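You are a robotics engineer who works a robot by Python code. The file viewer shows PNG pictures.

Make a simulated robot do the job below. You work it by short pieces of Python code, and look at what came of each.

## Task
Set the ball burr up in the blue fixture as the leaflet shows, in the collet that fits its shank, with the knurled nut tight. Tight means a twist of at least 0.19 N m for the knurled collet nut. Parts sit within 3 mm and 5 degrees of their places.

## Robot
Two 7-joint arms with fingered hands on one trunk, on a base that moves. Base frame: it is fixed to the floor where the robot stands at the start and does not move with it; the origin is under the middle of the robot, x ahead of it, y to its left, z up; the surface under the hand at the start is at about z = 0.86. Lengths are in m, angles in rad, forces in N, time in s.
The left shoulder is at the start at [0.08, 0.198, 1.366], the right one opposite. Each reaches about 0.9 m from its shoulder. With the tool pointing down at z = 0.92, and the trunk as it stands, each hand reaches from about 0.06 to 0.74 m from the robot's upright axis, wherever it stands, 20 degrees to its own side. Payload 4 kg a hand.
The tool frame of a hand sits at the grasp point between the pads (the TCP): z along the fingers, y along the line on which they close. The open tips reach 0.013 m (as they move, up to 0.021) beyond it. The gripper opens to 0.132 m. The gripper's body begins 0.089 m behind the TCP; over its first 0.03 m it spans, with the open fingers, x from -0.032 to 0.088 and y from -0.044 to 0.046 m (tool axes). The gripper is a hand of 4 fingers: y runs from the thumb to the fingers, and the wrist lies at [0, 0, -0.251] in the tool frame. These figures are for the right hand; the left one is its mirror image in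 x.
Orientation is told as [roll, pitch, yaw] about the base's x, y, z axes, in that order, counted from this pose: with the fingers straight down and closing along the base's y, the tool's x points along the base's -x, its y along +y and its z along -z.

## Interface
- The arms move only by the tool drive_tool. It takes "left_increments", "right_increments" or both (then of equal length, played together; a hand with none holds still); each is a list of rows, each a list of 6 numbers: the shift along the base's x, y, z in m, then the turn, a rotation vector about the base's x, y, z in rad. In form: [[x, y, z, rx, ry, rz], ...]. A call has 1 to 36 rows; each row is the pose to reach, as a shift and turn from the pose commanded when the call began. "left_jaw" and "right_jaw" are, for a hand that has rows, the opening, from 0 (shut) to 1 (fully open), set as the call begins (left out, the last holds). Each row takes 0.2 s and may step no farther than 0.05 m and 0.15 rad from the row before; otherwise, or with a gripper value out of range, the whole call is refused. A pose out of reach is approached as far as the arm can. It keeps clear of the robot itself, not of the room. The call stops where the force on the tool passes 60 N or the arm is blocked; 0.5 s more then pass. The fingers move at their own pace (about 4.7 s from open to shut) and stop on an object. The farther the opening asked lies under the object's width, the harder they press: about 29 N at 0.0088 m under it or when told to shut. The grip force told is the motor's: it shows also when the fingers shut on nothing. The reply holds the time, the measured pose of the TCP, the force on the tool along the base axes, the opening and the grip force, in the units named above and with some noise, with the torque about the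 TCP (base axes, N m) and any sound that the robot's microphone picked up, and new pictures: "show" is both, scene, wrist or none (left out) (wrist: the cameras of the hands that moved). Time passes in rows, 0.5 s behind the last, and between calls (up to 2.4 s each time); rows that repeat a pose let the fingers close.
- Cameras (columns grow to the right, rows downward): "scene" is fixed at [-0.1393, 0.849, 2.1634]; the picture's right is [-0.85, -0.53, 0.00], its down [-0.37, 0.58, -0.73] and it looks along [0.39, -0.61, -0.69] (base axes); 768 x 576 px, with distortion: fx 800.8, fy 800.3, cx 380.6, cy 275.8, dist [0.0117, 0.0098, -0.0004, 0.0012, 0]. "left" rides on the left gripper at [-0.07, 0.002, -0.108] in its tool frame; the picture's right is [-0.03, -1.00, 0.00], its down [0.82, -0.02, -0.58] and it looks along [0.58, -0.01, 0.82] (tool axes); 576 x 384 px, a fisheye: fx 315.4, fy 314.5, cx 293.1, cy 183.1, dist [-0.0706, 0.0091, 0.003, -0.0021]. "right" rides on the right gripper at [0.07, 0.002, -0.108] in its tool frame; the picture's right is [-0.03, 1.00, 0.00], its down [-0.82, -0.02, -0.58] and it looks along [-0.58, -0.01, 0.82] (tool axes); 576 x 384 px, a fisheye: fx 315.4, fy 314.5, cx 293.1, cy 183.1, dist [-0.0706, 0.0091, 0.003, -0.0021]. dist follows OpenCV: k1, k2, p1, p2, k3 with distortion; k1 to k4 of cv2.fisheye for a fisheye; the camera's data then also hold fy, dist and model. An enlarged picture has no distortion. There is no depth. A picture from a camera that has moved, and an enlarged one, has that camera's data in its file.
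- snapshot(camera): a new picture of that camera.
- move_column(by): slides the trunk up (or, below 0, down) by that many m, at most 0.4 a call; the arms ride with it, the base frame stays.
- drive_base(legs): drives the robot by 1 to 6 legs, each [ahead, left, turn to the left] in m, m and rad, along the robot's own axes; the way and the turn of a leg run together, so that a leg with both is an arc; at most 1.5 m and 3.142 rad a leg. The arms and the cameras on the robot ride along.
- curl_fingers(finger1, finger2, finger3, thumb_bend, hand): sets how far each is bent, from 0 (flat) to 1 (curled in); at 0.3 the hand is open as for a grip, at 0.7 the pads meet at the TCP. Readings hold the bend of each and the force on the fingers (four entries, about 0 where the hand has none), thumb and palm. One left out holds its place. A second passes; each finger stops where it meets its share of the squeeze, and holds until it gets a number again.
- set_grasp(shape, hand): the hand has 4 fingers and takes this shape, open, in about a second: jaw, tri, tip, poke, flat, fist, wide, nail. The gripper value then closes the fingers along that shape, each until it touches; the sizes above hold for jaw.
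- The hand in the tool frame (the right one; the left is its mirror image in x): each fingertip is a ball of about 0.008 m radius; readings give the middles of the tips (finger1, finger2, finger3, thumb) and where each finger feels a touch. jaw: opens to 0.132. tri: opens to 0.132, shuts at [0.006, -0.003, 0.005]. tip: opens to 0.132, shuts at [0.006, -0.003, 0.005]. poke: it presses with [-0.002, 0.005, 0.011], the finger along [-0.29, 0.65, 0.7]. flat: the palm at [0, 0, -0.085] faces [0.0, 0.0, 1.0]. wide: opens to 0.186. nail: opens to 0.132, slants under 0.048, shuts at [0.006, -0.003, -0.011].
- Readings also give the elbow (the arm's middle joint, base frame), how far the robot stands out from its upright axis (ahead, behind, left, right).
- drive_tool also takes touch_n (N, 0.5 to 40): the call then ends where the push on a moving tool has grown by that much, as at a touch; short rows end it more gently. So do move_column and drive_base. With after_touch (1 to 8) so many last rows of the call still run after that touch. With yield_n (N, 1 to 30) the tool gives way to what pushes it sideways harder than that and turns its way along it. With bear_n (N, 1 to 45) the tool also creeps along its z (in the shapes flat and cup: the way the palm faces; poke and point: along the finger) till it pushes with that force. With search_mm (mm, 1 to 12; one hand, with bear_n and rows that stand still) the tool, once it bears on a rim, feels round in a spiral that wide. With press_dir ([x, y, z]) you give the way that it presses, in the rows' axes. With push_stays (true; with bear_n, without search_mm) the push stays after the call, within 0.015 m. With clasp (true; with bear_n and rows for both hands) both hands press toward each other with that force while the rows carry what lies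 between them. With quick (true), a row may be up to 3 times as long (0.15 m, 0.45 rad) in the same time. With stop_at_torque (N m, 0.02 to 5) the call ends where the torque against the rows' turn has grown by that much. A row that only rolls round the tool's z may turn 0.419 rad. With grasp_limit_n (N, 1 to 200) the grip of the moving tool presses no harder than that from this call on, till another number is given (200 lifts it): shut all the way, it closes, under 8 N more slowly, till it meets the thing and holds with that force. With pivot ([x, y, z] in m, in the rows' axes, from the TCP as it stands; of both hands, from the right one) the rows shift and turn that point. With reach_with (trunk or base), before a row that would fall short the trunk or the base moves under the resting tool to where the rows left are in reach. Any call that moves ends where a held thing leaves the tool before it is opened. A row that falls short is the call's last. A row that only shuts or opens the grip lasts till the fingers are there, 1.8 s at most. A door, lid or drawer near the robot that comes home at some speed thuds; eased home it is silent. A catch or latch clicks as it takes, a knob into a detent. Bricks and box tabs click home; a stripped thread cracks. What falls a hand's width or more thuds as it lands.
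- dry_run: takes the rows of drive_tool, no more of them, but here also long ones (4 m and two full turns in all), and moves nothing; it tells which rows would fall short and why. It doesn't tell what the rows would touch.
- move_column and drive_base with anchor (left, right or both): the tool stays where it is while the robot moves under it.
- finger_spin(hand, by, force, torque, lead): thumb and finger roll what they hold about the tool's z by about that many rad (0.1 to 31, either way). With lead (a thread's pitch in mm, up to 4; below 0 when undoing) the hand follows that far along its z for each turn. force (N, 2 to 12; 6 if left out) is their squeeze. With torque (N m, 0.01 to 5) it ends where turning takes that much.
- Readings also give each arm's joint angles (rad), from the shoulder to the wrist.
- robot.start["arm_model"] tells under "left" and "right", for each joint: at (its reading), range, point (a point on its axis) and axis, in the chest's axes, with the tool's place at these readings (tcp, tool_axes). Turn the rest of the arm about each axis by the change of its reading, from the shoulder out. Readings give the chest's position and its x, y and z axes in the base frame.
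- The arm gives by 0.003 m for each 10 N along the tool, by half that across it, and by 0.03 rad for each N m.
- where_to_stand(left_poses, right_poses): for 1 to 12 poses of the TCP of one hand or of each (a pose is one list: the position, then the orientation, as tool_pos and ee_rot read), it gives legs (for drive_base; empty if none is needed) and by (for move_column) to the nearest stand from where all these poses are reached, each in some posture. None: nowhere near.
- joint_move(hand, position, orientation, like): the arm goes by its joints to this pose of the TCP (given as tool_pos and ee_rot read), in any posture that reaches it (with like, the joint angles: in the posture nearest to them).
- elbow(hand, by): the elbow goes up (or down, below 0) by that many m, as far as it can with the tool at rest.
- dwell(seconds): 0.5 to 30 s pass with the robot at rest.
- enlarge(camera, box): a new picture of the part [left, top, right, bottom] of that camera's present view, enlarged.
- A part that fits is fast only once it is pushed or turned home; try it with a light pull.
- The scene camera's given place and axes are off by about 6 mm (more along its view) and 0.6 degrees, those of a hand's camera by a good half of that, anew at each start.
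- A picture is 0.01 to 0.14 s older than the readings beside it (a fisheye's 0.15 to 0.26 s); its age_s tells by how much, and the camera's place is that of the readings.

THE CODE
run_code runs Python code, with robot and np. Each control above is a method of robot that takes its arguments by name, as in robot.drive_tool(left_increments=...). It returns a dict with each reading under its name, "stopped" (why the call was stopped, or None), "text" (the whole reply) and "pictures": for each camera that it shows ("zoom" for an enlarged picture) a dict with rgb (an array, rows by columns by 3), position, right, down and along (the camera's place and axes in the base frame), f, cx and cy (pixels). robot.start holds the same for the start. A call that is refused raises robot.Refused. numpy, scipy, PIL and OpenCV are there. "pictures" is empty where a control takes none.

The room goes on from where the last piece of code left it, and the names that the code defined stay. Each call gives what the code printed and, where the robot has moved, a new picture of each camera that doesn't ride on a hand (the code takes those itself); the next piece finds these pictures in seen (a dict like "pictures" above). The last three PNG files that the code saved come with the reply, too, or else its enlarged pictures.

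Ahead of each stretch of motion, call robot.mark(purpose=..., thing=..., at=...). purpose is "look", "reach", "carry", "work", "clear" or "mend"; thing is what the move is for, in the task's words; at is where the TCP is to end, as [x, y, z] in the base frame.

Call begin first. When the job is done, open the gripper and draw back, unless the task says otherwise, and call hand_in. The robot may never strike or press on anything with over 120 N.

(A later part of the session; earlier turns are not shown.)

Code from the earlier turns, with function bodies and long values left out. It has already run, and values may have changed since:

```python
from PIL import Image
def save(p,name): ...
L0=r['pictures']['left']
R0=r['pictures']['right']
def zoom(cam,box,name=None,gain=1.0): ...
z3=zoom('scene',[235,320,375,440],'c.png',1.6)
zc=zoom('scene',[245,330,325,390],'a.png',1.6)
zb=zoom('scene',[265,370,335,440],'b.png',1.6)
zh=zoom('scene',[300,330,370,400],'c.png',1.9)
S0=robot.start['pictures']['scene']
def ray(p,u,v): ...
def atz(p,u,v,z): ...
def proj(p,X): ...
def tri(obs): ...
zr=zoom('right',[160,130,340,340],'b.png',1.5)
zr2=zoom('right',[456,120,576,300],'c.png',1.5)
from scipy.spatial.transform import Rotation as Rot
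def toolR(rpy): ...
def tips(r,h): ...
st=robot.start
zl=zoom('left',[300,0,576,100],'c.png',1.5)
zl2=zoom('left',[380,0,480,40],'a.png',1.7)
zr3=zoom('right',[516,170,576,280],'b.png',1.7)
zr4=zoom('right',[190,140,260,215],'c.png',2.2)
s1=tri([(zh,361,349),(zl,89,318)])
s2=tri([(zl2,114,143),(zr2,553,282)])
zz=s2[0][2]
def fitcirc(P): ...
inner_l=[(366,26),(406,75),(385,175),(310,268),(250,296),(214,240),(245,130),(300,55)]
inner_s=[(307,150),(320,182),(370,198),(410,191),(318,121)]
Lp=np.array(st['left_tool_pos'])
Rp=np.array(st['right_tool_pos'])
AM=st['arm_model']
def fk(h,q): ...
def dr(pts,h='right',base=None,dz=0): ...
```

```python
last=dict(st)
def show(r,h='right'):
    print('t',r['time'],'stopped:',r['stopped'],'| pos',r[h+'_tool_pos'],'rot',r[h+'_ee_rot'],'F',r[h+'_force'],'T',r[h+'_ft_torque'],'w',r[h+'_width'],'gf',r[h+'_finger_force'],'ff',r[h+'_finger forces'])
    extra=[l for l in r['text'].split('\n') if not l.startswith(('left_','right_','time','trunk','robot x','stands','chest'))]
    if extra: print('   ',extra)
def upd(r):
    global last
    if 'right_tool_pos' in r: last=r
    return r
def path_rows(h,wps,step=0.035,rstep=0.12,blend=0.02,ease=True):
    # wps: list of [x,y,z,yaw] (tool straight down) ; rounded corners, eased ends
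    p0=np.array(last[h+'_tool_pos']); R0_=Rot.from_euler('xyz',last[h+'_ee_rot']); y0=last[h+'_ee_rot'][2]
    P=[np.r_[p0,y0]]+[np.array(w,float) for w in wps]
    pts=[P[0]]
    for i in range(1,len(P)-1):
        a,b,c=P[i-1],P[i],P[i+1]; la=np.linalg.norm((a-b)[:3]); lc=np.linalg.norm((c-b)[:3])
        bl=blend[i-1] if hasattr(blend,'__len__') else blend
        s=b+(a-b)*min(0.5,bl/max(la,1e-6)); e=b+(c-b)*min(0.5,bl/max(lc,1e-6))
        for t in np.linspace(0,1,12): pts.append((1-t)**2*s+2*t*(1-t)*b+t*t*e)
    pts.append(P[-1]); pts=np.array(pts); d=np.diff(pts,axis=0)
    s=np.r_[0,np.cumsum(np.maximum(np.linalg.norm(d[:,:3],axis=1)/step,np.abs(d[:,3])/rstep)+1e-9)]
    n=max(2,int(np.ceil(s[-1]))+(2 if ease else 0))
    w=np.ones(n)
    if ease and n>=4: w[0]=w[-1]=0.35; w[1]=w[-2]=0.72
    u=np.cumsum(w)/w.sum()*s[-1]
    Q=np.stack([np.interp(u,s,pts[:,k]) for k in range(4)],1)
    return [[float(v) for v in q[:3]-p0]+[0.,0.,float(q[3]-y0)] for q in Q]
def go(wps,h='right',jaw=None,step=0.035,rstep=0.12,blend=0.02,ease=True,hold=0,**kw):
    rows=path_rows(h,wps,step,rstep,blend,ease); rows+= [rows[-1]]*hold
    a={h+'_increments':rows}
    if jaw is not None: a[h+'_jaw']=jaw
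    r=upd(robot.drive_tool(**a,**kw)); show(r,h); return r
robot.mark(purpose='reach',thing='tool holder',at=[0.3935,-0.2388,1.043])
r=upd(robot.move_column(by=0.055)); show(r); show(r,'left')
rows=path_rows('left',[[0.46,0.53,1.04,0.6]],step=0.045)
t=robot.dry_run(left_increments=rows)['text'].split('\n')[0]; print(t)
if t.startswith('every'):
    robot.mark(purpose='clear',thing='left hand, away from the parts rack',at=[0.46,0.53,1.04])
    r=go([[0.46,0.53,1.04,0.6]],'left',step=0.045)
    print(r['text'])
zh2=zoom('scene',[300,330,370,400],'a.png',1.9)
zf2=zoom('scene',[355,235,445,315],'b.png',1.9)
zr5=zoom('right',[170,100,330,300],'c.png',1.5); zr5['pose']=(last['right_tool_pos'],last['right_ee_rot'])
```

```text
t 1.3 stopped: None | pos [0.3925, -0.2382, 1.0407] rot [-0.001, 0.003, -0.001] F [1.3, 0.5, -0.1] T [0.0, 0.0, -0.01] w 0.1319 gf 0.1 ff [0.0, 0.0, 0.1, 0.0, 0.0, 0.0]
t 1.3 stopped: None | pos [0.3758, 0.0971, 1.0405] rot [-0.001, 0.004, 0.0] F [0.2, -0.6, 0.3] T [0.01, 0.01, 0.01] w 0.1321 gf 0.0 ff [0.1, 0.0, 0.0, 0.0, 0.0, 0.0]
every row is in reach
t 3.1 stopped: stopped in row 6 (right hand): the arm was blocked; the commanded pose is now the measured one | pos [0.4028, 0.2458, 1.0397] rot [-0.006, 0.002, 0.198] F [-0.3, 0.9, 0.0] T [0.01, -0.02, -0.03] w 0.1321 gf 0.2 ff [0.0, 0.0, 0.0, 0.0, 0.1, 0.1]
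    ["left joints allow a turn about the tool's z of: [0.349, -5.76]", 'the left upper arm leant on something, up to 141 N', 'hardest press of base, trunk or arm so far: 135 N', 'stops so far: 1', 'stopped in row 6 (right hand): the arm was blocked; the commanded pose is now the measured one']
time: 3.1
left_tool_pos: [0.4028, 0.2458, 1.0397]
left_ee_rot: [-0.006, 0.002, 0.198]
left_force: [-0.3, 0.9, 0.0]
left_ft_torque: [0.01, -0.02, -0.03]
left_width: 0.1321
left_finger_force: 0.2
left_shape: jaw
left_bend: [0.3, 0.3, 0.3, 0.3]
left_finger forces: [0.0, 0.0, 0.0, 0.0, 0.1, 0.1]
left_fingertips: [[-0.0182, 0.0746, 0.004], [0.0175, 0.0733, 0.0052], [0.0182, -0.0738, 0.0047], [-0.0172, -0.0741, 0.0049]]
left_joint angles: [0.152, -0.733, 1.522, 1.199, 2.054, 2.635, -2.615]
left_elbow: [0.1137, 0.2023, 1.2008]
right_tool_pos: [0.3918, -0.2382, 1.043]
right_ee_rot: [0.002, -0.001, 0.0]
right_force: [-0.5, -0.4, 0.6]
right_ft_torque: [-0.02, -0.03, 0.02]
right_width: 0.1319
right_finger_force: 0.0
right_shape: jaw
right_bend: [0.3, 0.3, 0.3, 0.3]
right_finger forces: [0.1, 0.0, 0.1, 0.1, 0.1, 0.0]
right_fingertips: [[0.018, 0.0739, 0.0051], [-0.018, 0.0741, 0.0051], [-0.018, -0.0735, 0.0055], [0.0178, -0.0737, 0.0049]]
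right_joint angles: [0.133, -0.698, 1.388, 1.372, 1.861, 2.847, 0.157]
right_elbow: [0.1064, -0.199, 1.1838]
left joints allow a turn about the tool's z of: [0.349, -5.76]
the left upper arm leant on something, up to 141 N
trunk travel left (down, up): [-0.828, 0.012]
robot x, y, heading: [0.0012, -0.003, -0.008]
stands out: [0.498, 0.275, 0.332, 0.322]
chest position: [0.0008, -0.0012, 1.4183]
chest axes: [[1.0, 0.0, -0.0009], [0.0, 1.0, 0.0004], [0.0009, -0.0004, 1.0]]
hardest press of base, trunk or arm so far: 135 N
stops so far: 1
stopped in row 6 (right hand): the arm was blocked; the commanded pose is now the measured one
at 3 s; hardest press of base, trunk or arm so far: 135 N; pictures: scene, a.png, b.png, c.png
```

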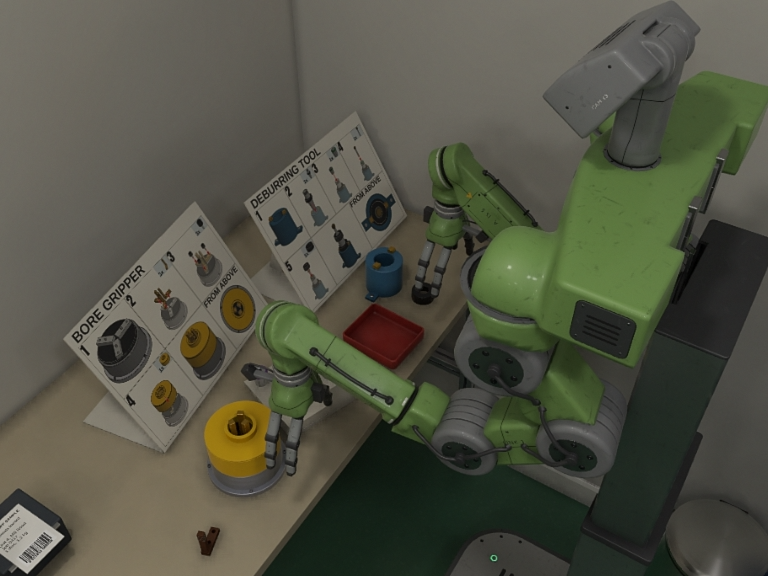

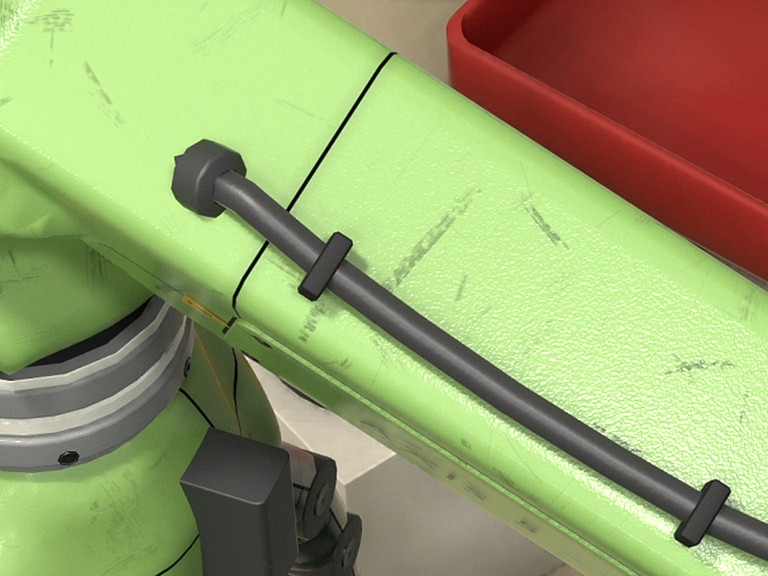

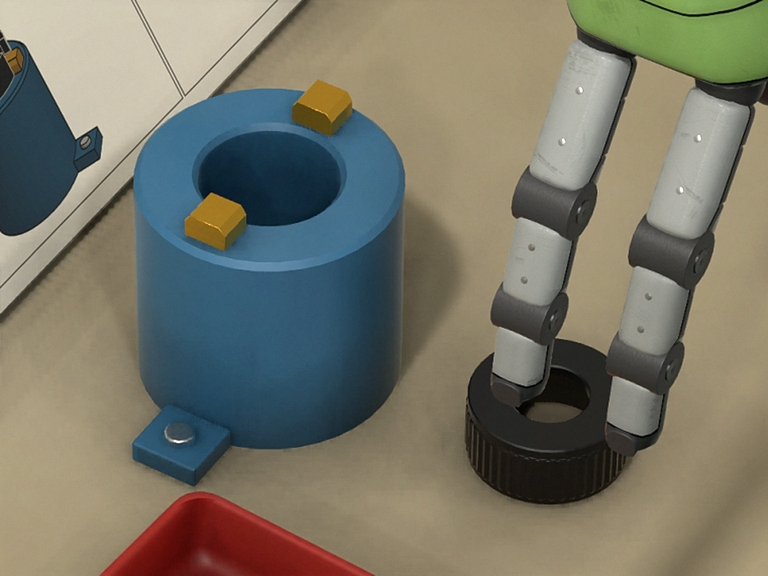

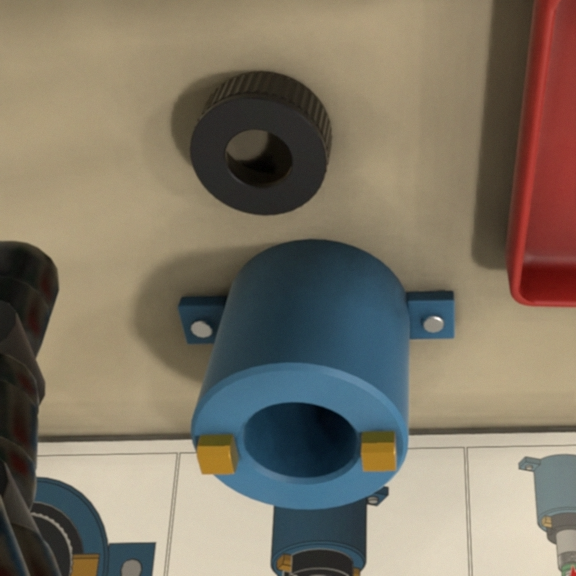

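```python
zz1=zoom('scene',[500,340,720,540],'a.png',2.0)
r=robot.snapshot(camera='left'); L1=r['pictures']['left']; Image.fromarray(np.clip(L1['rgb']*1.6,0,255).astype(np.uint8)).save('b.png')
def joints(h,q):
    m=AM[h]; out=[]
    for j in range(7):
        p=np.array(m['point'][j])
        for i in range(j-1,-1,-1):
            a=np.array(m['axis'][i]); a/=np.linalg.norm(a); c=np.array(m['point'][i]); p=c+Rot.from_rotvec(a*(q[i]-m['at'][i])).apply(p-c)
        out.append(p)
    return np.array(out)
JL=joints('left',last['left_joint angles'])+last['chest position']; print(JL); print(proj(zz1,JL))
print(joints('right',last['right_joint angles'])+last['chest position'])
# column foot corners from the first left picture and the scene
for z in (0.15,0.2,0.25,0.3): print(z,atz(L0,271,163,z),atz(L0,363,163,z))
zz2=zoom('left',[250,200,500,384],'c.png',2.0)
```

```text
[[ 0.0792  0.1967  1.5185]
 [ 0.0793  0.1967  1.4185]
 [-0.0316  0.1796  1.2935]
 [ 0.1113  0.2015  1.201 ]
 [ 0.214   0.2172  1.2076]
 [ 0.4014  0.246   1.2919]
 [ 0.4015  0.2456  1.2219]]
[[ 126.6523 -164.697 ]
 [  98.7738    1.7517]
 [ 305.9357  258.489 ]
 [ -11.8627  273.3227]
 [-203.5633  198.6936]
 [-544.2609  -21.3587]
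 [-533.282    67.3194]]
[[ 0.0792 -0.1984  1.5186]
 [ 0.0793 -0.1984  1.4186]
 [-0.0275 -0.1841  1.2898]
 [ 0.106  -0.2021  1.1833]
 [ 0.2082 -0.2157  1.1978]
 [ 0.3894 -0.2399  1.2958]
 [ 0.3899 -0.2399  1.2258]]
0.15 [-0.1379  0.1638  0.15  ] [-0.1282 -0.1651  0.15  ]
0.2 [-0.107   0.1604  0.2   ] [-0.0978 -0.1511  0.2   ]
0.25 [-0.0761  0.1569  0.25  ] [-0.0674 -0.1371  0.25  ]
0.3 [-0.0452  0.1535  0.3   ] [-0.0371 -0.1232  0.3   ]
at 3 s; hardest press of base, trunk or arm so far: 135 N; pictures: a.png, b.png, c.png
```

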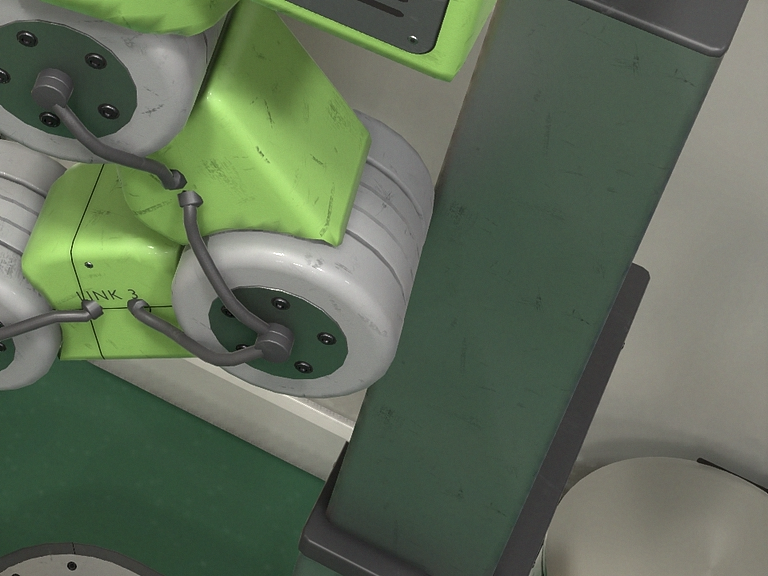

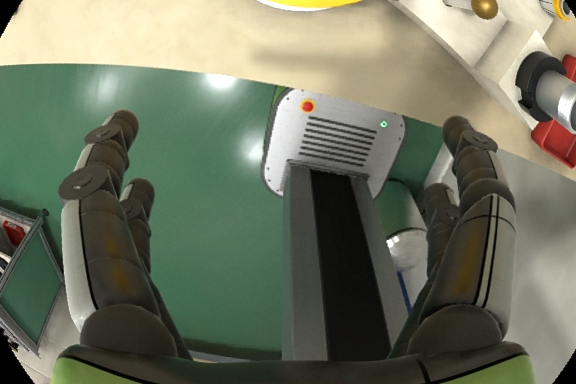

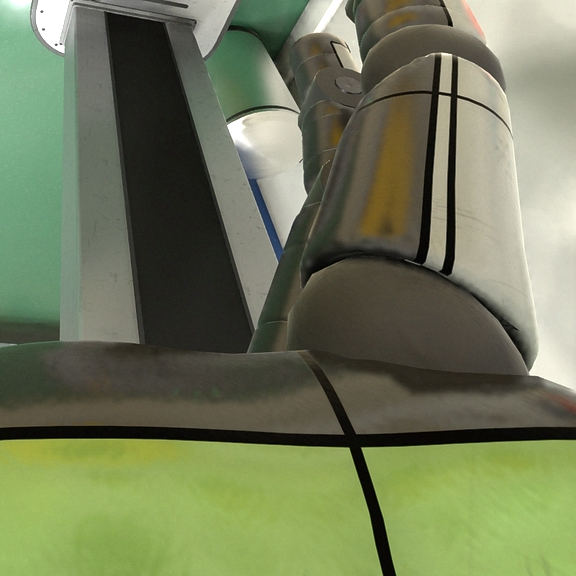

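```python
from scipy.optimize import least_squares
def planar(h,q2,q3,q4):
    J=joints(h,[0,q2,q3,q4,AM[h]['at'][4],AM[h]['at'][5],0]); return J
def family(reach,z,chestz=1.418,h='right'):
    out=[]
    for q3 in np.linspace(1.658,0.2,30):
        f=lambda x:(planar(h,x[0],q3,x[1])[5][[0,2]]-[0.0785+reach,z+0.251-chestz])
        s=least_squares(f,[-0.3,1.2],bounds=([-1.15,0.035],[2.16,2.56]))
        if s.cost<1e-8:
            J=planar(h,s.x[0],q3,s.x[1]); fa=J[5]-J[4]; el=np.degrees(np.arctan2(fa[2],fa[0]))
            if el<28: out.append((q3,s.x[0],s.x[1],J[2][0],el))
    return np.array(out)
for z in (0.875,0.95,1.04,1.12):
    for reach in (0.32,0.36,0.40,0.44,0.49):
        F=family(reach,z)
        if len(F): print(z,reach,'J3x range %.3f..%.3f'%(F[:,3].min(),F[:,3].max()),'q3 %.2f..%.2f'%(F[:,0].min(),F[:,0].max()))
        else: print(z,reach,None)
```

```text
0.875 0.32 J3x range -0.044..0.051 q3 0.20..1.66
0.875 0.36 J3x range -0.015..0.071 q3 0.20..1.66
0.875 0.4 J3x range 0.019..0.092 q3 0.20..1.56
0.875 0.44 J3x range 0.056..0.112 q3 0.20..1.36
0.875 0.49 J3x range 0.107..0.140 q3 0.20..1.05
0.95 0.32 J3x range -0.051..0.052 q3 0.30..1.66
0.95 0.36 J3x range -0.027..0.080 q3 0.20..1.66
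0.95 0.4 J3x range 0.004..0.099 q3 0.20..1.66
0.95 0.44 J3x range 0.042..0.118 q3 0.20..1.61
0.95 0.49 J3x range 0.092..0.143 q3 0.20..1.31
1.04 0.32 J3x range -0.047..-0.024 q3 1.36..1.66
1.04 0.36 J3x range -0.023..0.002 q3 1.31..1.66
1.04 0.4 J3x range 0.006..0.037 q3 1.16..1.66
1.04 0.44 J3x range 0.041..0.076 q3 0.95..1.66
1.04 0.49 J3x range 0.091..0.128 q3 0.60..1.51
1.12 0.32 None
1.12 0.36 None
1.12 0.4 None
1.12 0.44 J3x range 0.056..0.059 q3 1.56..1.66
1.12 0.49 J3x range 0.104..0.110 q3 1.21..1.61
at 3 s; hardest press of base, trunk or arm so far: 135 N; pictures: none, as the robot has not moved
```

```python
print(fitcirc([atz(S0,u,v,0.865) for u,v in [(206,462),(290,460),(247,496),(217,486),(279,484)]]), [atz(z3,69,472,z) for z in (0.97,0.99,1.01)])
def j3(h): return joints(h,last[h+'_joint angles'])[2]
robot.mark(purpose='mend',thing='left arm, off the column',at=[0.50,0.25,1.055])
r=go([[0.50,0.25,1.055,0.25]],'left',step=0.018)
print(j3('left'),last['left_joint angles'],last['chest position'])
if r['stopped'] is None and j3('left')[0]>0.01:
    wp=[[0.51,0.37,1.055,0.55],[0.43,0.55,1.04,0.95]]
    t=robot.dry_run(left_increments=path_rows('left',wp,blend=0.06))['text'].split('\n')[0]; print(t)
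    if t.startswith('every'):
        robot.mark(purpose='clear',thing='left hand, away from the parts rack',at=wp[-1][:3])
        r=go(wp,'left',blend=0.06); print(j3('left'),last['left_joint angles'],last['chest position'])
zh2=zoom('scene',[300,330,370,400],'a.png',1.9)
zrack=zoom('scene',[235,320,375,440],'b.png',1.6)
```

```text
(array([0.5315, 0.25  ]), np.float64(0.07957053932093533), np.float64(0.0016173136777143692)) [array([0.5473, 0.2397, 0.97  ]), array([0.5358, 0.2499, 0.99  ]), array([0.5243, 0.2601, 1.01  ])]
t 5.6 stopped: None | pos [0.4973, 0.2506, 1.0536] rot [-0.011, 0.005, 0.256] F [0.1, -0.3, 0.2] T [0.0, -0.01, -0.01] w 0.1321 gf 0.1 ff [0.1, 0.1, 0.0, 0.1, 0.0, 0.1]
    ["left joints allow a turn about the tool's z of: [0.524, -5.76]", 'the left upper arm leant on something, up to 55 N', 'hardest press of base, trunk or arm so far: 135 N', 'stops so far: 1']
[ 0.034   0.1918 -0.1617] [0.133, -0.272, 1.426, 0.803, 2.122, 2.56, -2.477] [0.0029, -0.0001, 1.4214]
every row is in reach
t 8.7 stopped: None | pos [0.4336, 0.5517, 1.0398] rot [-0.008, 0.001, 0.946] F [0.0, 0.8, -1.1] T [0.0, 0.01, 0.01] w 0.1321 gf 0.1 ff [0.1, 0.1, 0.0, 0.0, 0.0, 0.1]
    ["left joints allow a turn about the tool's z of: [0.873, -5.585]", 'hardest press of base, trunk or arm so far: 135 N', 'stops so far: 1']
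[ 0.097   0.2163 -0.1657] [0.792, 0.155, 1.079, 0.646, 2.241, 2.402, -2.325] [0.0017, 0.0019, 1.4213]
at 9 s; hardest press of base, trunk or arm so far: 135 N; pictures: scene, a.png, b.png
```

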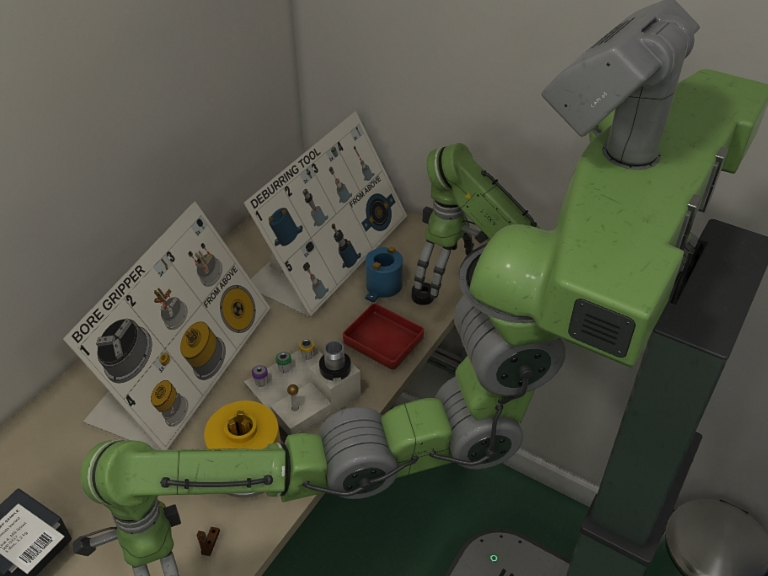

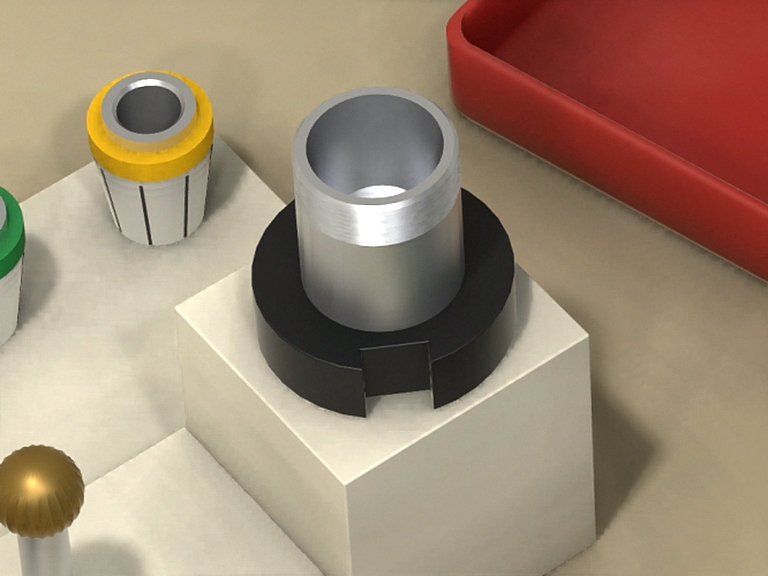

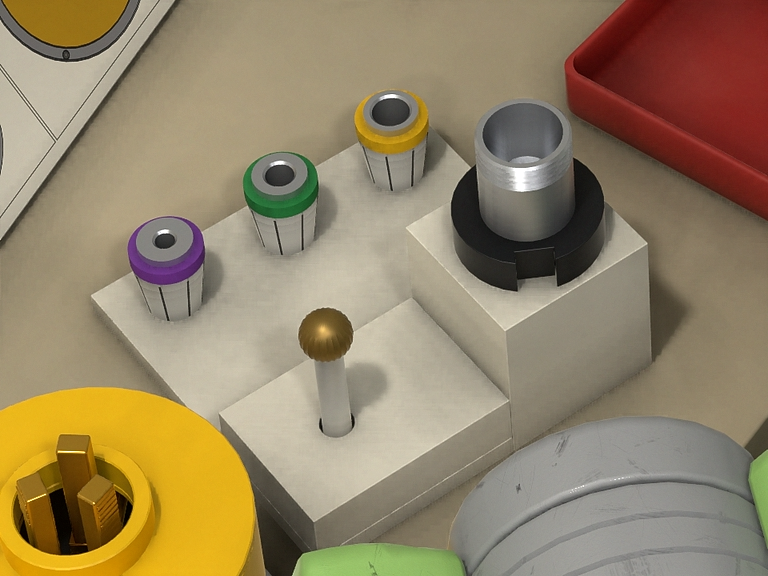

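```python
a,b=atz(zh2,361,349,0.955),atz(zh2,428,342,0.955); print(a,b,np.linalg.norm(a-b),np.degrees(np.arctan2(*(a-b)[[1,0]]))+90)
robot.mark(purpose='reach',thing='tool holder',at=[0.481,0.035,0.98])
r=go([[0.465,-0.14,1.045,0.0],[0.481,0.035,1.045,0.0]],jaw=0.62,blend=0.08,hold=1); print(j3('right'),last['right_joint angles'],last['chest position'],last['right_fingertips'])
r=robot.snapshot(camera='right'); R1=r['pictures']['right']; save(R1,'a.png'); print(r.keys()); print({k:v for k,v in R1.items() if k!='rgb'})
def zat(cam,X,half,name=None,gain=1.6,ref=None):
    if ref is None: ref=S0 if cam=='scene' else robot.snapshot(camera=cam)['pictures'][cam]
    u,v=proj(ref,X)[0]; W,H=(768,576) if cam=='scene' else (576,384)
    hx=half*(4/3 if cam=='scene' else 1)
    box=[int(max(0,round(u-hx))),int(max(0,round(v-half))),int(min(W,round(u+hx))),int(min(H,round(v+half)))]
    return zoom(cam,box,name,gain)
h1=zat('right',[0.481,0.035,0.975],85,'b.png',1.5,R1)
print({k:v for k,v in h1.items() if k!='rgb'})
h1s=zat('scene',[0.481,0.035,1.01],48,'c.png',1.8)
```

```text
[0.4729 0.0507 0.955 ] [0.4606 0.0405 0.955 ] 0.01592121879738444 129.82674081850396
t 12.2 stopped: None | pos [0.4791, 0.0355, 1.0493] rot [0.001, 0.003, -0.001] F [-0.8, -0.2, 1.0] T [0.0, 0.03, -0.04] w 0.0803 gf 0.1 ff [0.0, 0.0, 0.0, 0.0, 0.0, 0.0]
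    ["right joints allow a turn about the tool's z of: [2.094, -4.363]", 'hardest press of base, trunk or arm so far: 135 N', 'stops so far: 1']
[ 0.0912 -0.19   -0.167 ] [-0.527, 0.086, 0.878, 1.1, 1.84, 2.869, 0.794] [0.0033, 0.0024, 1.4214] [[0.0182, 0.048, 0.005], [-0.0185, 0.0477, 0.0057], [-0.018, -0.0479, 0.0048], [0.0184, -0.0487, 0.0046]]
dict_keys(['stopped', 'text', 'taken', 'pictures'])
{'position': array([0.4097, 0.0373, 1.1572]), 'right': array([ 0.0264,  0.9997, -0.0003]), 'down': array([ 0.8168, -0.0213,  0.5767]), 'along': array([ 0.5765, -0.0154, -0.817 ]), 'f': 315.4, 'cx': 293.1, 'cy': 183.1, 'fy': 314.5, 'dist': array([-0.0706,  0.0091,  0.003 , -0.0021]), 'model': 'fisheye', 'age_s': 0.192}
{'position': array([0.4097, 0.0373, 1.1572]), 'right': array([ 0.0264,  0.9997, -0.0003]), 'down': array([ 0.8168, -0.0213,  0.5767]), 'along': array([ 0.5765, -0.0154, -0.817 ]), 'f': 918.2, 'cx': 288.2, 'cy': 548.1, 'age_s': 0.192}
at 12 s; hardest press of base, trunk or arm so far: 135 N; pictures: scene, a.png, b.png, c.png
```

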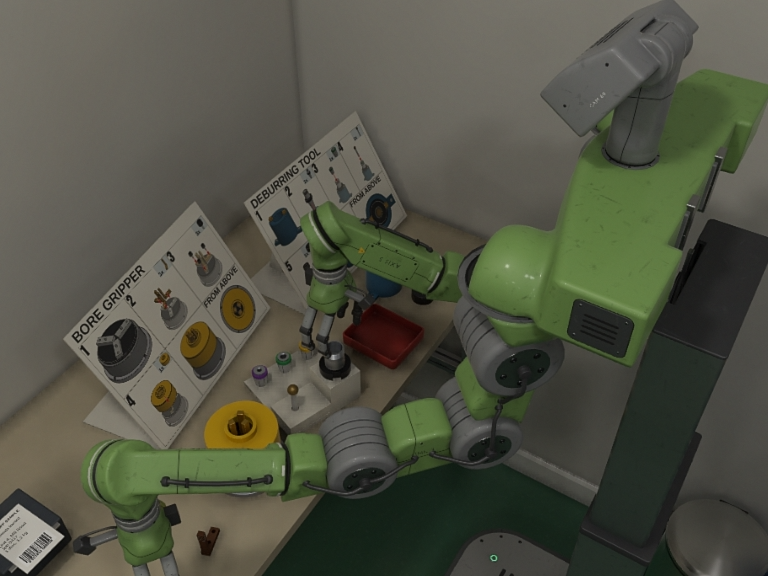

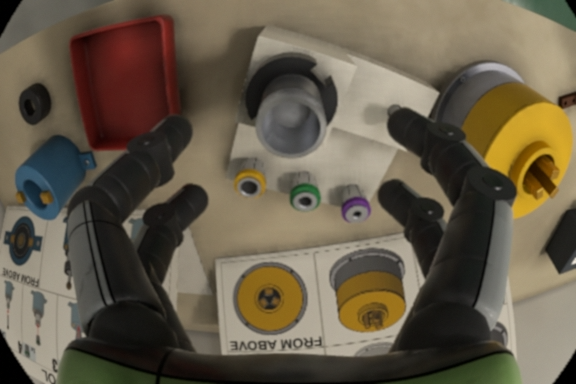

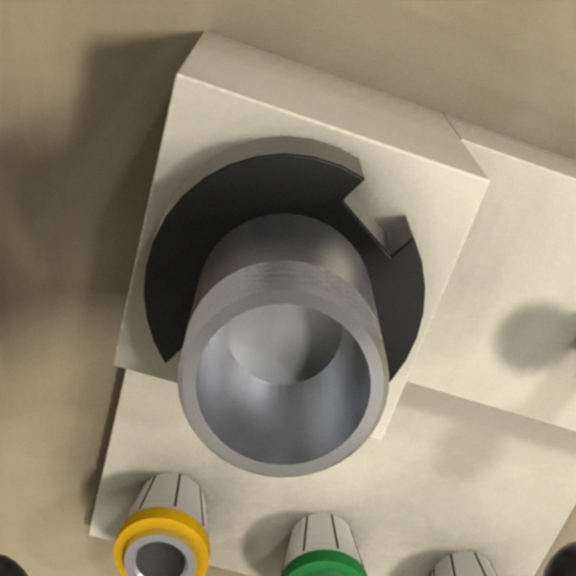

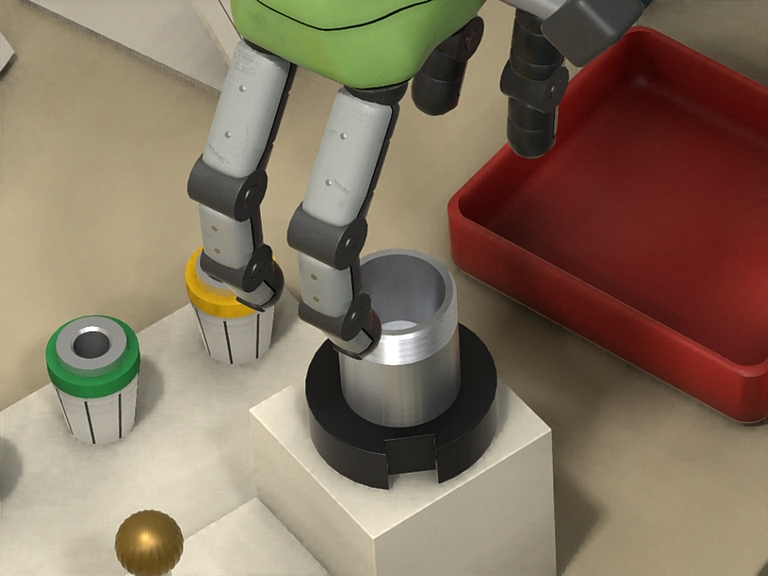

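```python
st1=dict(last)
t1=zoom('right',[130,95,250,235],'a.png',2.2)
t2=zoom('right',[350,90,470,230],'b.png',2.2)
c1=zoom('right',[220,120,400,240],'c.png',1.5)
T1=tips(st1,'right'); print(proj(t1,T1)); print(proj(t2,T1)); print(t1['f'],t2['f'])
```

```text
[[1141.6346  142.7378]
 [1079.4744  407.5359]
 [ 333.5463  423.1089]
 [ 253.6119  162.9251]]
[[ 248.4926  169.8557]
 [ 188.0088  427.5131]
 [-537.8043  442.6661]
 [-615.5832  189.4986]]
1116.2 1086.1
at 12 s; hardest press of base, trunk or arm so far: 135 N; pictures: a.png, b.png, c.png
```

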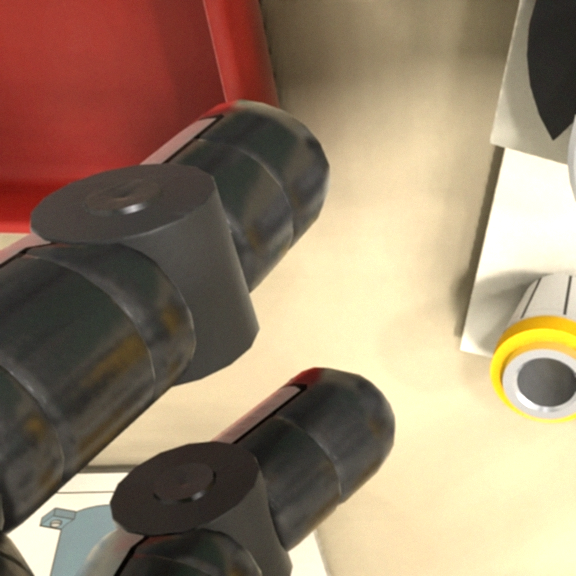

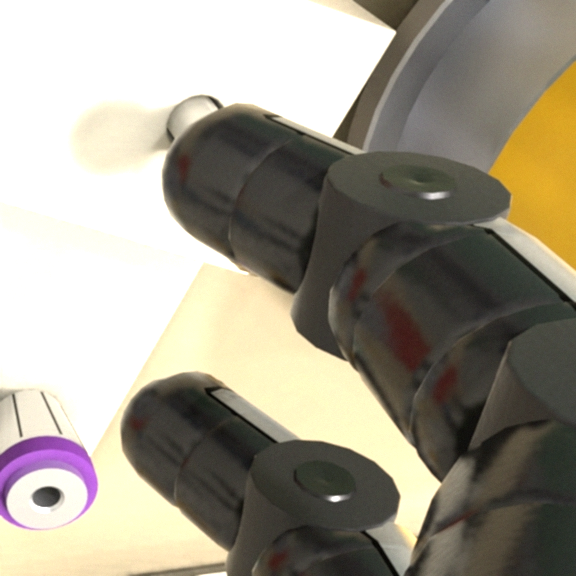

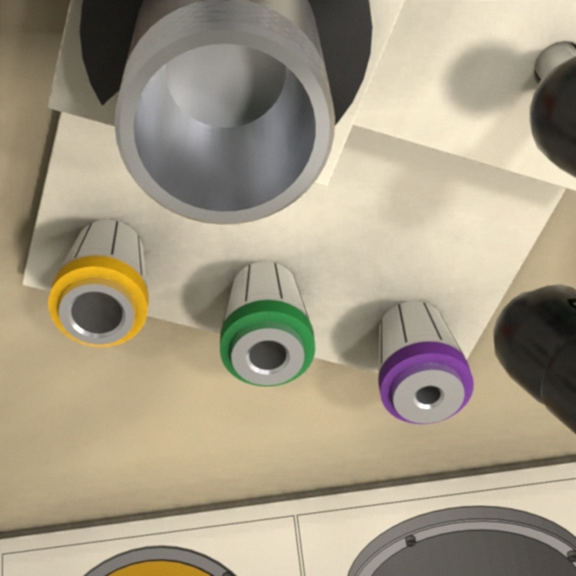

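```python
def corr(p,e):
    B=np.array([p['right'],p['down'],p['along']]).T
    U,_,Vt=np.linalg.svd(B); B=U@Vt
    B2=B@Rot.from_rotvec(e[3:]).as_matrix(); q=dict(p)
    q['position']=np.array(p['position'])+B@e[:3]; q['right'],q['down'],q['along']=B2.T; return q
PTS={
'A':[('s',zh2,175,308),('l',zl,127,55),('r',h1,381,440),('r',c1,327,185)],
'B':[('s',zh2,346,484),('l',zl,20,359),('r',h1,490,181)],
'C':[('s',zh2,589,335),('l',zl2,335,353),('r',zr3,400,70),('r',h1,177,73)],
'D':[('r',zr3,107,292),('r',h1,114,366),('r',c1,48,108)],
'Cb':[('s',zh2,596,541),('l',zl2,105,320),('r',zr2,238,87),('r',h1,204,31)],
'sl1':[('s',zh2,361,349),('r',h1,391,256)],
'sl2':[('s',zh2,428,342),('r',h1,342,201),('l',zl2,168,91)],
'purple':[('s',zc,137,381),('r',zr2,282,436),('r',c1,429,397)],
'green':[('s',zc,366,250),('r',zr2,202,415),('r',c1,268,357)],
'yellow':[('s',zc,588,124),('r',c1,96,314)],
'plate':[('s',zrack,91,297),('r',t2,105,477)],
'k1':[('s',zf2,216,208),('r',zr,375,459),('r',zr5,379,458)],
'k2':[('s',zf2,323,96),('r',zr,202,461),('r',zr5,215,461)],
'bolt':[('s',zf2,179,431),('r',zr,432,298),('r',zr5,433,325)],
}
del PTS['plate']
KNOWN=[('r',t1,250,174,T1[3]),('r',t1,330,430,T1[2]),('r',t2,239,175,T1[0]),('r',t2,185,434,T1[1])]
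CIRC={
'hin':([0.481,0.035,1.005,0.016],[('s',zh2,[(307,146),(320,180),(375,199),(425,182),(444,146),(425,109),(375,94),(326,109)]),('r',h1,[(283,304),(197,380),(283,463),(370,380),(222,326),(345,327),(222,440),(345,439)])]),
'fixo':([0.565,-0.288,0.943,0.0235],[('s',zf2,[(193,175),(270,122),(347,174),(270,226)]),('r',zr,[(293,401),(293,476),(223,437)]),('r',zr5,[(300,402),(300,486),(238,440),(362,440)])]),
'nutin':([0.467,-0.297,0.885,0.012],[('s',zf2,[(591,394),(550,423),(553,365)]),('r',zr4,[(270,270),(170,345),(285,444),(388,365)]),('r',zr5,[(256,129),(224,157),(260,188),(294,160)])]),
'nutout':([0.467,-0.297,0.885,0.024],[('s',zf2,[(468,394),(548,451),(556,340)]),('r',zr4,[(265,178),(64,330),(305,521),(490,385),(140,466),(420,240)]),('r',zr5,[(255,96),(190,150),(266,215),(327,162)])]),
}
def BA(verbose=True):
    pn=list(PTS); cn=list(CIRC)
    x0=np.r_[np.zeros(18),np.concatenate([tri([o[1:] for o in PTS[k]])[0] for k in pn]),np.concatenate([CIRC[k][0] for k in cn])]
    sig=np.r_[[.005,.005,.008],[.009]*3,[.003]*3,[.005]*3,[.003]*3,[.005]*3]
    def res(x,rep=False):
        E={'s':x[:6],'r':x[6:12],'l':x[12:18]}; out=[x[:18]/sig]; cache={}
        def cam(c,p):
            if id(p) not in cache: cache[id(p)]=corr(p,E[c])
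            return cache[id(p)]
        def pe(c,p,u,v,X):
            o,d=ray(cam(c,p),u,v); w=X-o; return (w-d*(w@d))
        for i,k in enumerate(pn):
            X=x[18+3*i:21+3*i]; e=[pe(*o,X) for o in PTS[k]]; out+= [a/0.0006 for a in e]
            if rep: print(k,X,[round(1e3*float(np.linalg.norm(a)),1) for a in e])
        e=[pe(*o) for o in KNOWN]; out+=[a/0.0005 for a in e]
        if rep: print('known',[round(1e3*float(np.linalg.norm(a)),1) for a in e])
        b=18+3*len(pn)
        for i,k in enumerate(cn):
            C=x[b+4*i:b+4*i+4]; e=np.array([np.linalg.norm(atz(cam(c,p),u,v,C[2])[:2]-C[:2])-C[3] for c,p,uv in CIRC[k][1] for u,v in uv]); out.append(e/0.0007)
            if rep: print(k,C,'rms mm',round(1e3*float(e.std()),2))
        return np.concatenate(out)
    s=least_squares(res,x0,loss='soft_l1',f_scale=2,x_scale=0.001); res(s.x,verbose)
    global ERR; ERR={'s':s.x[:6],'r':s.x[6:12],'l':s.x[12:18]}; print(ERR)
BA()
cs=lambda p:corr(p,ERR['s']); cr=lambda p:corr(p,ERR['r'])
P=np.array([atz(cr(h1),u,v,0.956) for u,v in [(364,178),(342,201),(391,256),(414,238),(166,364)]]); print(P)
print(fitcirc([atz(cr(h1),u,v,0.956) for u,v in [(364,178),(414,238),(166,364),(145,290),(285,153),(200,182),(425,295),(405,360)]]))
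print(np.degrees(np.arctan2(*(P[0]-P[4])[[1,0]])))
```

```text
A [0.5271 0.0597 0.9395] [0.5, 0.9, 0.2, 0.3]
B [0.4602 0.0834 0.9414] [0.3, 2.4, 1.6]
C [0.4384 0.0137 0.939 ] [0.2, 0.5, 0.1, 0.6]
D [ 0.5039 -0.0088  0.9389] [0.4, 0.3, 0.2]
Cb [0.4383 0.0142 0.86  ] [0.3, 0.7, 0.4, 0.6]
sl1 [0.4723 0.0588 0.9578] [0.1, 0.1]
sl2 [0.4607 0.048  0.9571] [0.2, 0.2, 0.4]
purple [0.6263 0.0998 0.9093] [0.5, 0.6, 0.6]
green [0.6066 0.0455 0.9095] [0.3, 0.6, 0.3]
yellow [ 0.5887 -0.0099  0.9083] [0.0, 0.0]
k1 [ 0.572  -0.2571  0.9464] [0.9, 0.4, 0.5]
k2 [ 0.5725 -0.3208  0.9453] [0.4, 0.1, 0.3]
bolt [ 0.5722 -0.2343  0.8692] [0.2, 0.2, 0.4]
known [0.2, 0.1, 0.2, 0.4]
hin [0.4825 0.0351 1.0009 0.0161] rms mm 0.19
fixo [ 0.5723 -0.2885  0.938   0.0245] rms mm 0.6
nutin [ 0.4747 -0.2996  0.8823  0.0131] rms mm 0.16
nutout [ 0.4748 -0.2998  0.8819  0.0257] rms mm 0.33
{'s': array([ 0.0026,  0.0006,  0.0039, -0.0022, -0.0048, -0.001 ]), 'r': array([ 0.0004, -0.0004, -0.0006,  0.0031,  0.0015,  0.0034]), 'l': array([ 0.003 , -0.0027,  0.0026, -0.0029,  0.0028,  0.0028])}
[[0.4563 0.0528 0.956 ]
 [0.4608 0.0482 0.956 ]
 [0.4728 0.059  0.956 ]
 [0.469  0.0638 0.956 ]
 [0.4966 0.0071 0.956 ]]
(array([0.4826, 0.0354]), np.float64(0.031490286406311546), np.float64(9.05723286915964e-05))
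131.40149574013103
at 12 s; hardest press of base, trunk or arm so far: 135 N; pictures: none, as the robot has not moved
```

```python
r=go([[0.4822,0.0353,0.983,0.0]],step=0.025,jaw=0.45,hold=1); print(last['right_joint angles'],last['chest position'],last['right_fingertips'])
h2=zat('right',[0.4826,0.0353,0.985],110,'a.png',1.5); print(h2['position'])
h2s=zat('scene',[0.481,0.035,0.99],48,'b.png',1.8)
```

```text
t 13.5 stopped: None | pos [0.484, 0.0359, 0.981] rot [-0.001, 0.005, -0.001] F [-0.5, 0.0, -1.0] T [0.01, -0.01, -0.01] w 0.0594 gf 0.1 ff [0.1, 0.0, 0.1, 0.0, 0.1, 0.1]
    ["right joints allow a turn about the tool's z of: [2.094, -4.363]", 'hardest press of base, trunk or arm so far: 135 N', 'stops so far: 1']
[-0.522, 0.134, 0.644, 1.152, 2.154, 2.505, 1.105] [0.0042, 0.003, 1.4216] [[0.0181, 0.0371, 0.0052], [-0.0184, 0.0369, 0.0062], [-0.0179, -0.0366, 0.0047], [0.0177, -0.0376, 0.0053]]
[0.4156 0.0379 1.0894]
at 13 s; hardest press of base, trunk or arm so far: 135 N; pictures: scene, a.png, b.png
```

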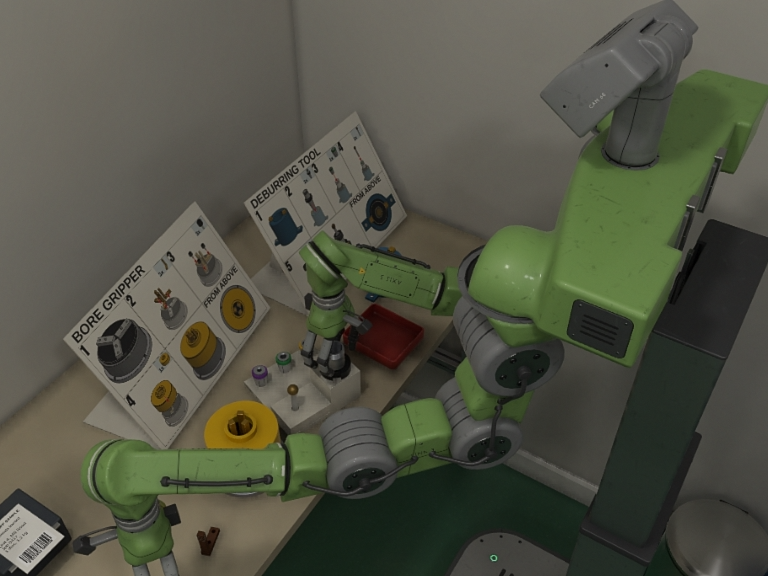

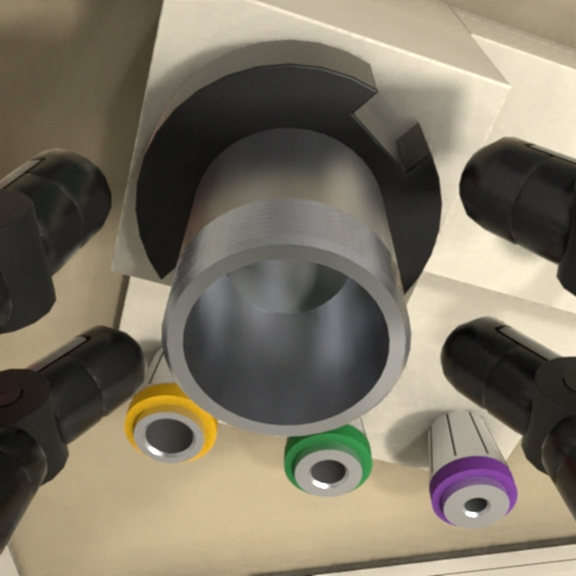

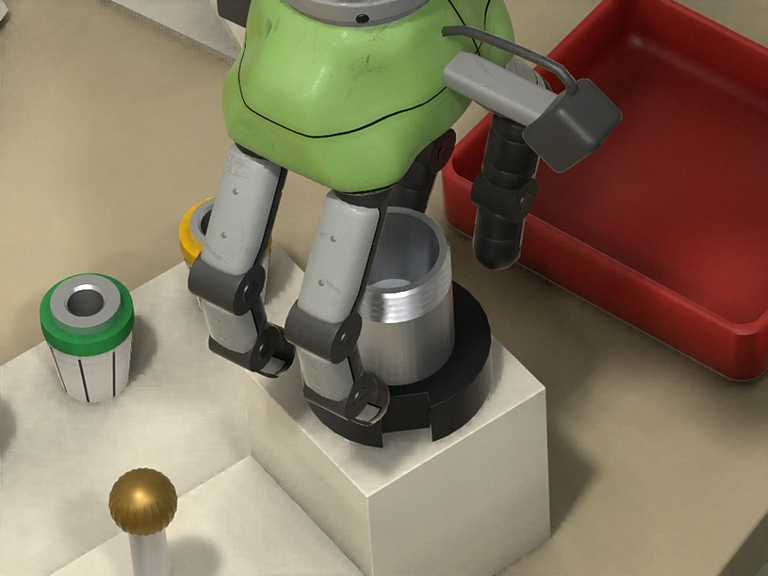

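```python
hin2=[(285,257),(183,340),(287,424),(389,340),(212,282),(360,282),(213,398),(361,398)]
c,rad,e=fitcirc([atz(cr(h2),u,v,1.001) for u,v in hin2]); print(c,rad,e)
CIRC['hin'][1].append(('r',h2,hin2))
PTS['green'].append(('r',h2,328,473)); PTS['purple'].append(('r',h2,477,506)); PTS['yellow'].append(('r',h2,168,437))
# tool pose from a hand picture's camera data
MOUNT_p=np.array([0.07,0.002,-0.108])
def _B(p):
    B=np.array([p['right'],p['down'],p['along']]).T; U,_,Vt=np.linalg.svd(B); return U@Vt
ms=[];mp=[]
for p,s in ((R0,st),(R1,st1),(h2,last)):
    Rt=toolR(s['right_ee_rot']); ms.append(Rot.from_matrix(Rt.T@_B(p))); mp.append(Rt.T@(p['position']-np.array(s['right_tool_pos'])))
print(np.array(mp)); print([m.as_rotvec() for m in ms])
dx=c-np.array(last['right_tool_pos'][:2]); print(dx)
row=[float(dx[0]),float(dx[1]),0,0,-0.004,0]
r=upd(robot.drive_tool(right_increments=[row]*6,right_jaw=0.0)); show(r); print(last['right_fingertips'])
h3=zat('right',[0.4826,0.0353,0.985],110,'a.png',1.5); print(h3['position'])
```

```text
[0.4805 0.0355] 0.015509117100098512 5.71322139239744e-05
[[ 0.0706  0.0019 -0.1066]
 [ 0.0697  0.0018 -0.1077]
 [ 0.0689  0.0018 -0.1081]]
[array([-0.4799, -0.4896,  1.5399]), array([-0.4782, -0.4924,  1.5401]), array([-0.4781, -0.4906,  1.5391])]
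[-0.0035 -0.0004]
t 15.1 stopped: None | pos [0.4806, 0.0337, 0.9819] rot [0.001, 0.003, -0.001] F [-0.6, -0.3, 0.0] T [0.03, -0.02, -0.01] w 0.0162 gf 4.7 ff [0.9, 1.3, 0.9, 0.0, 2.0, 0.0]
    ["right joints allow a turn about the tool's z of: [2.094, -4.363]", 'hardest press of base, trunk or arm so far: 135 N', 'stops so far: 1']
[[0.0174, 0.0193, 0.0062], [-0.0174, 0.0212, 0.0055], [-0.0183, -0.0187, 0.0065], [0.0195, -0.015, 0.0063]]
[0.4119 0.0366 1.0884]
at 15 s; hardest press of base, trunk or arm so far: 135 N; pictures: scene, a.png
```

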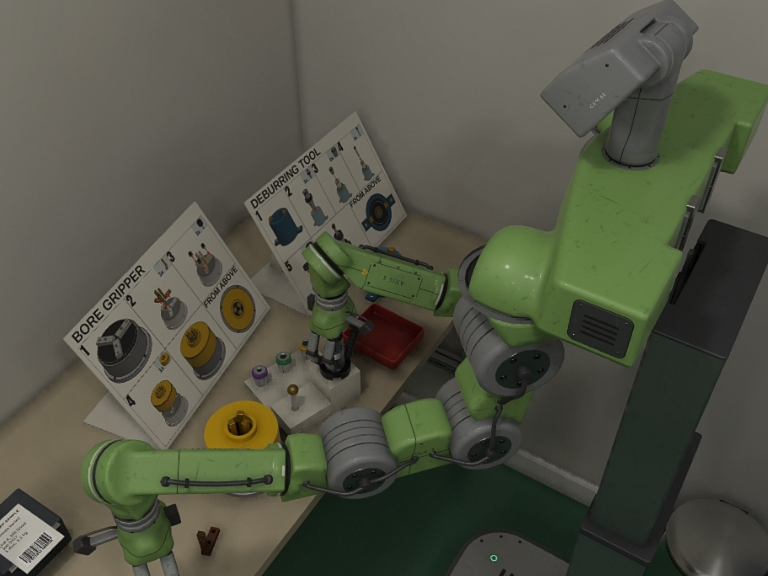

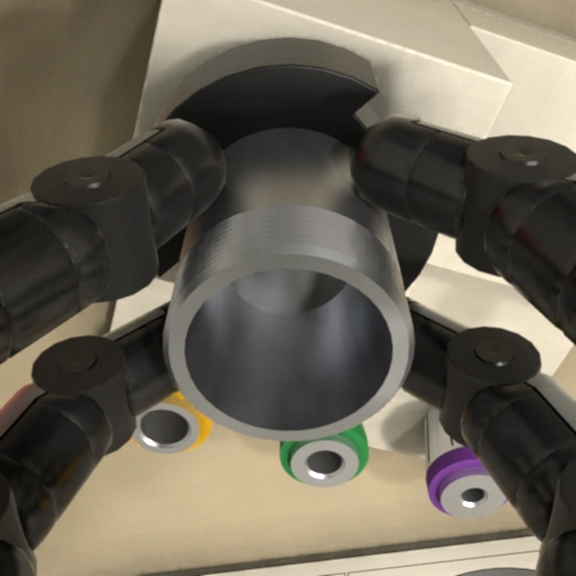

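```python
robot.mark(purpose='carry',thing='tool holder',at=[0.5723,-0.2886,0.98])
r=upd(robot.drive_tool(right_increments=[[0,0,z,0,0,0] for z in (0.001,0.004,0.009,0.014)])); show(r); print(last['right_fingertips'])
h4=zat('right',[0.4826,0.0353,0.999],110,'a.png',1.5); print(h4['position'])
h4s=zat('scene',[0.481,0.035,0.99],48,'b.png',1.8)
```

```text
t 16.4 stopped: None | pos [0.4782, 0.0333, 0.9956] rot [0.003, -0.001, 0.002] F [0.4, 0.5, -10.0] T [0.01, 0.04, 0.0] w 0.015 gf 29.2 ff [23.8, 30.3, 29.8, 0.0, 27.1, 0.0]
    ["right joints allow a turn about the tool's z of: [2.094, -4.363]", 'hardest press of base, trunk or arm so far: 135 N', 'stops so far: 1']
[[0.018, 0.0145, 0.0039], [-0.0182, 0.0164, 0.0038], [-0.019, -0.0169, 0.0054], [0.0208, -0.0061, 0.0015]]
[0.4095 0.0351 1.1024]
at 16 s; hardest press of base, trunk or arm so far: 135 N; pictures: scene, a.png, b.png
```

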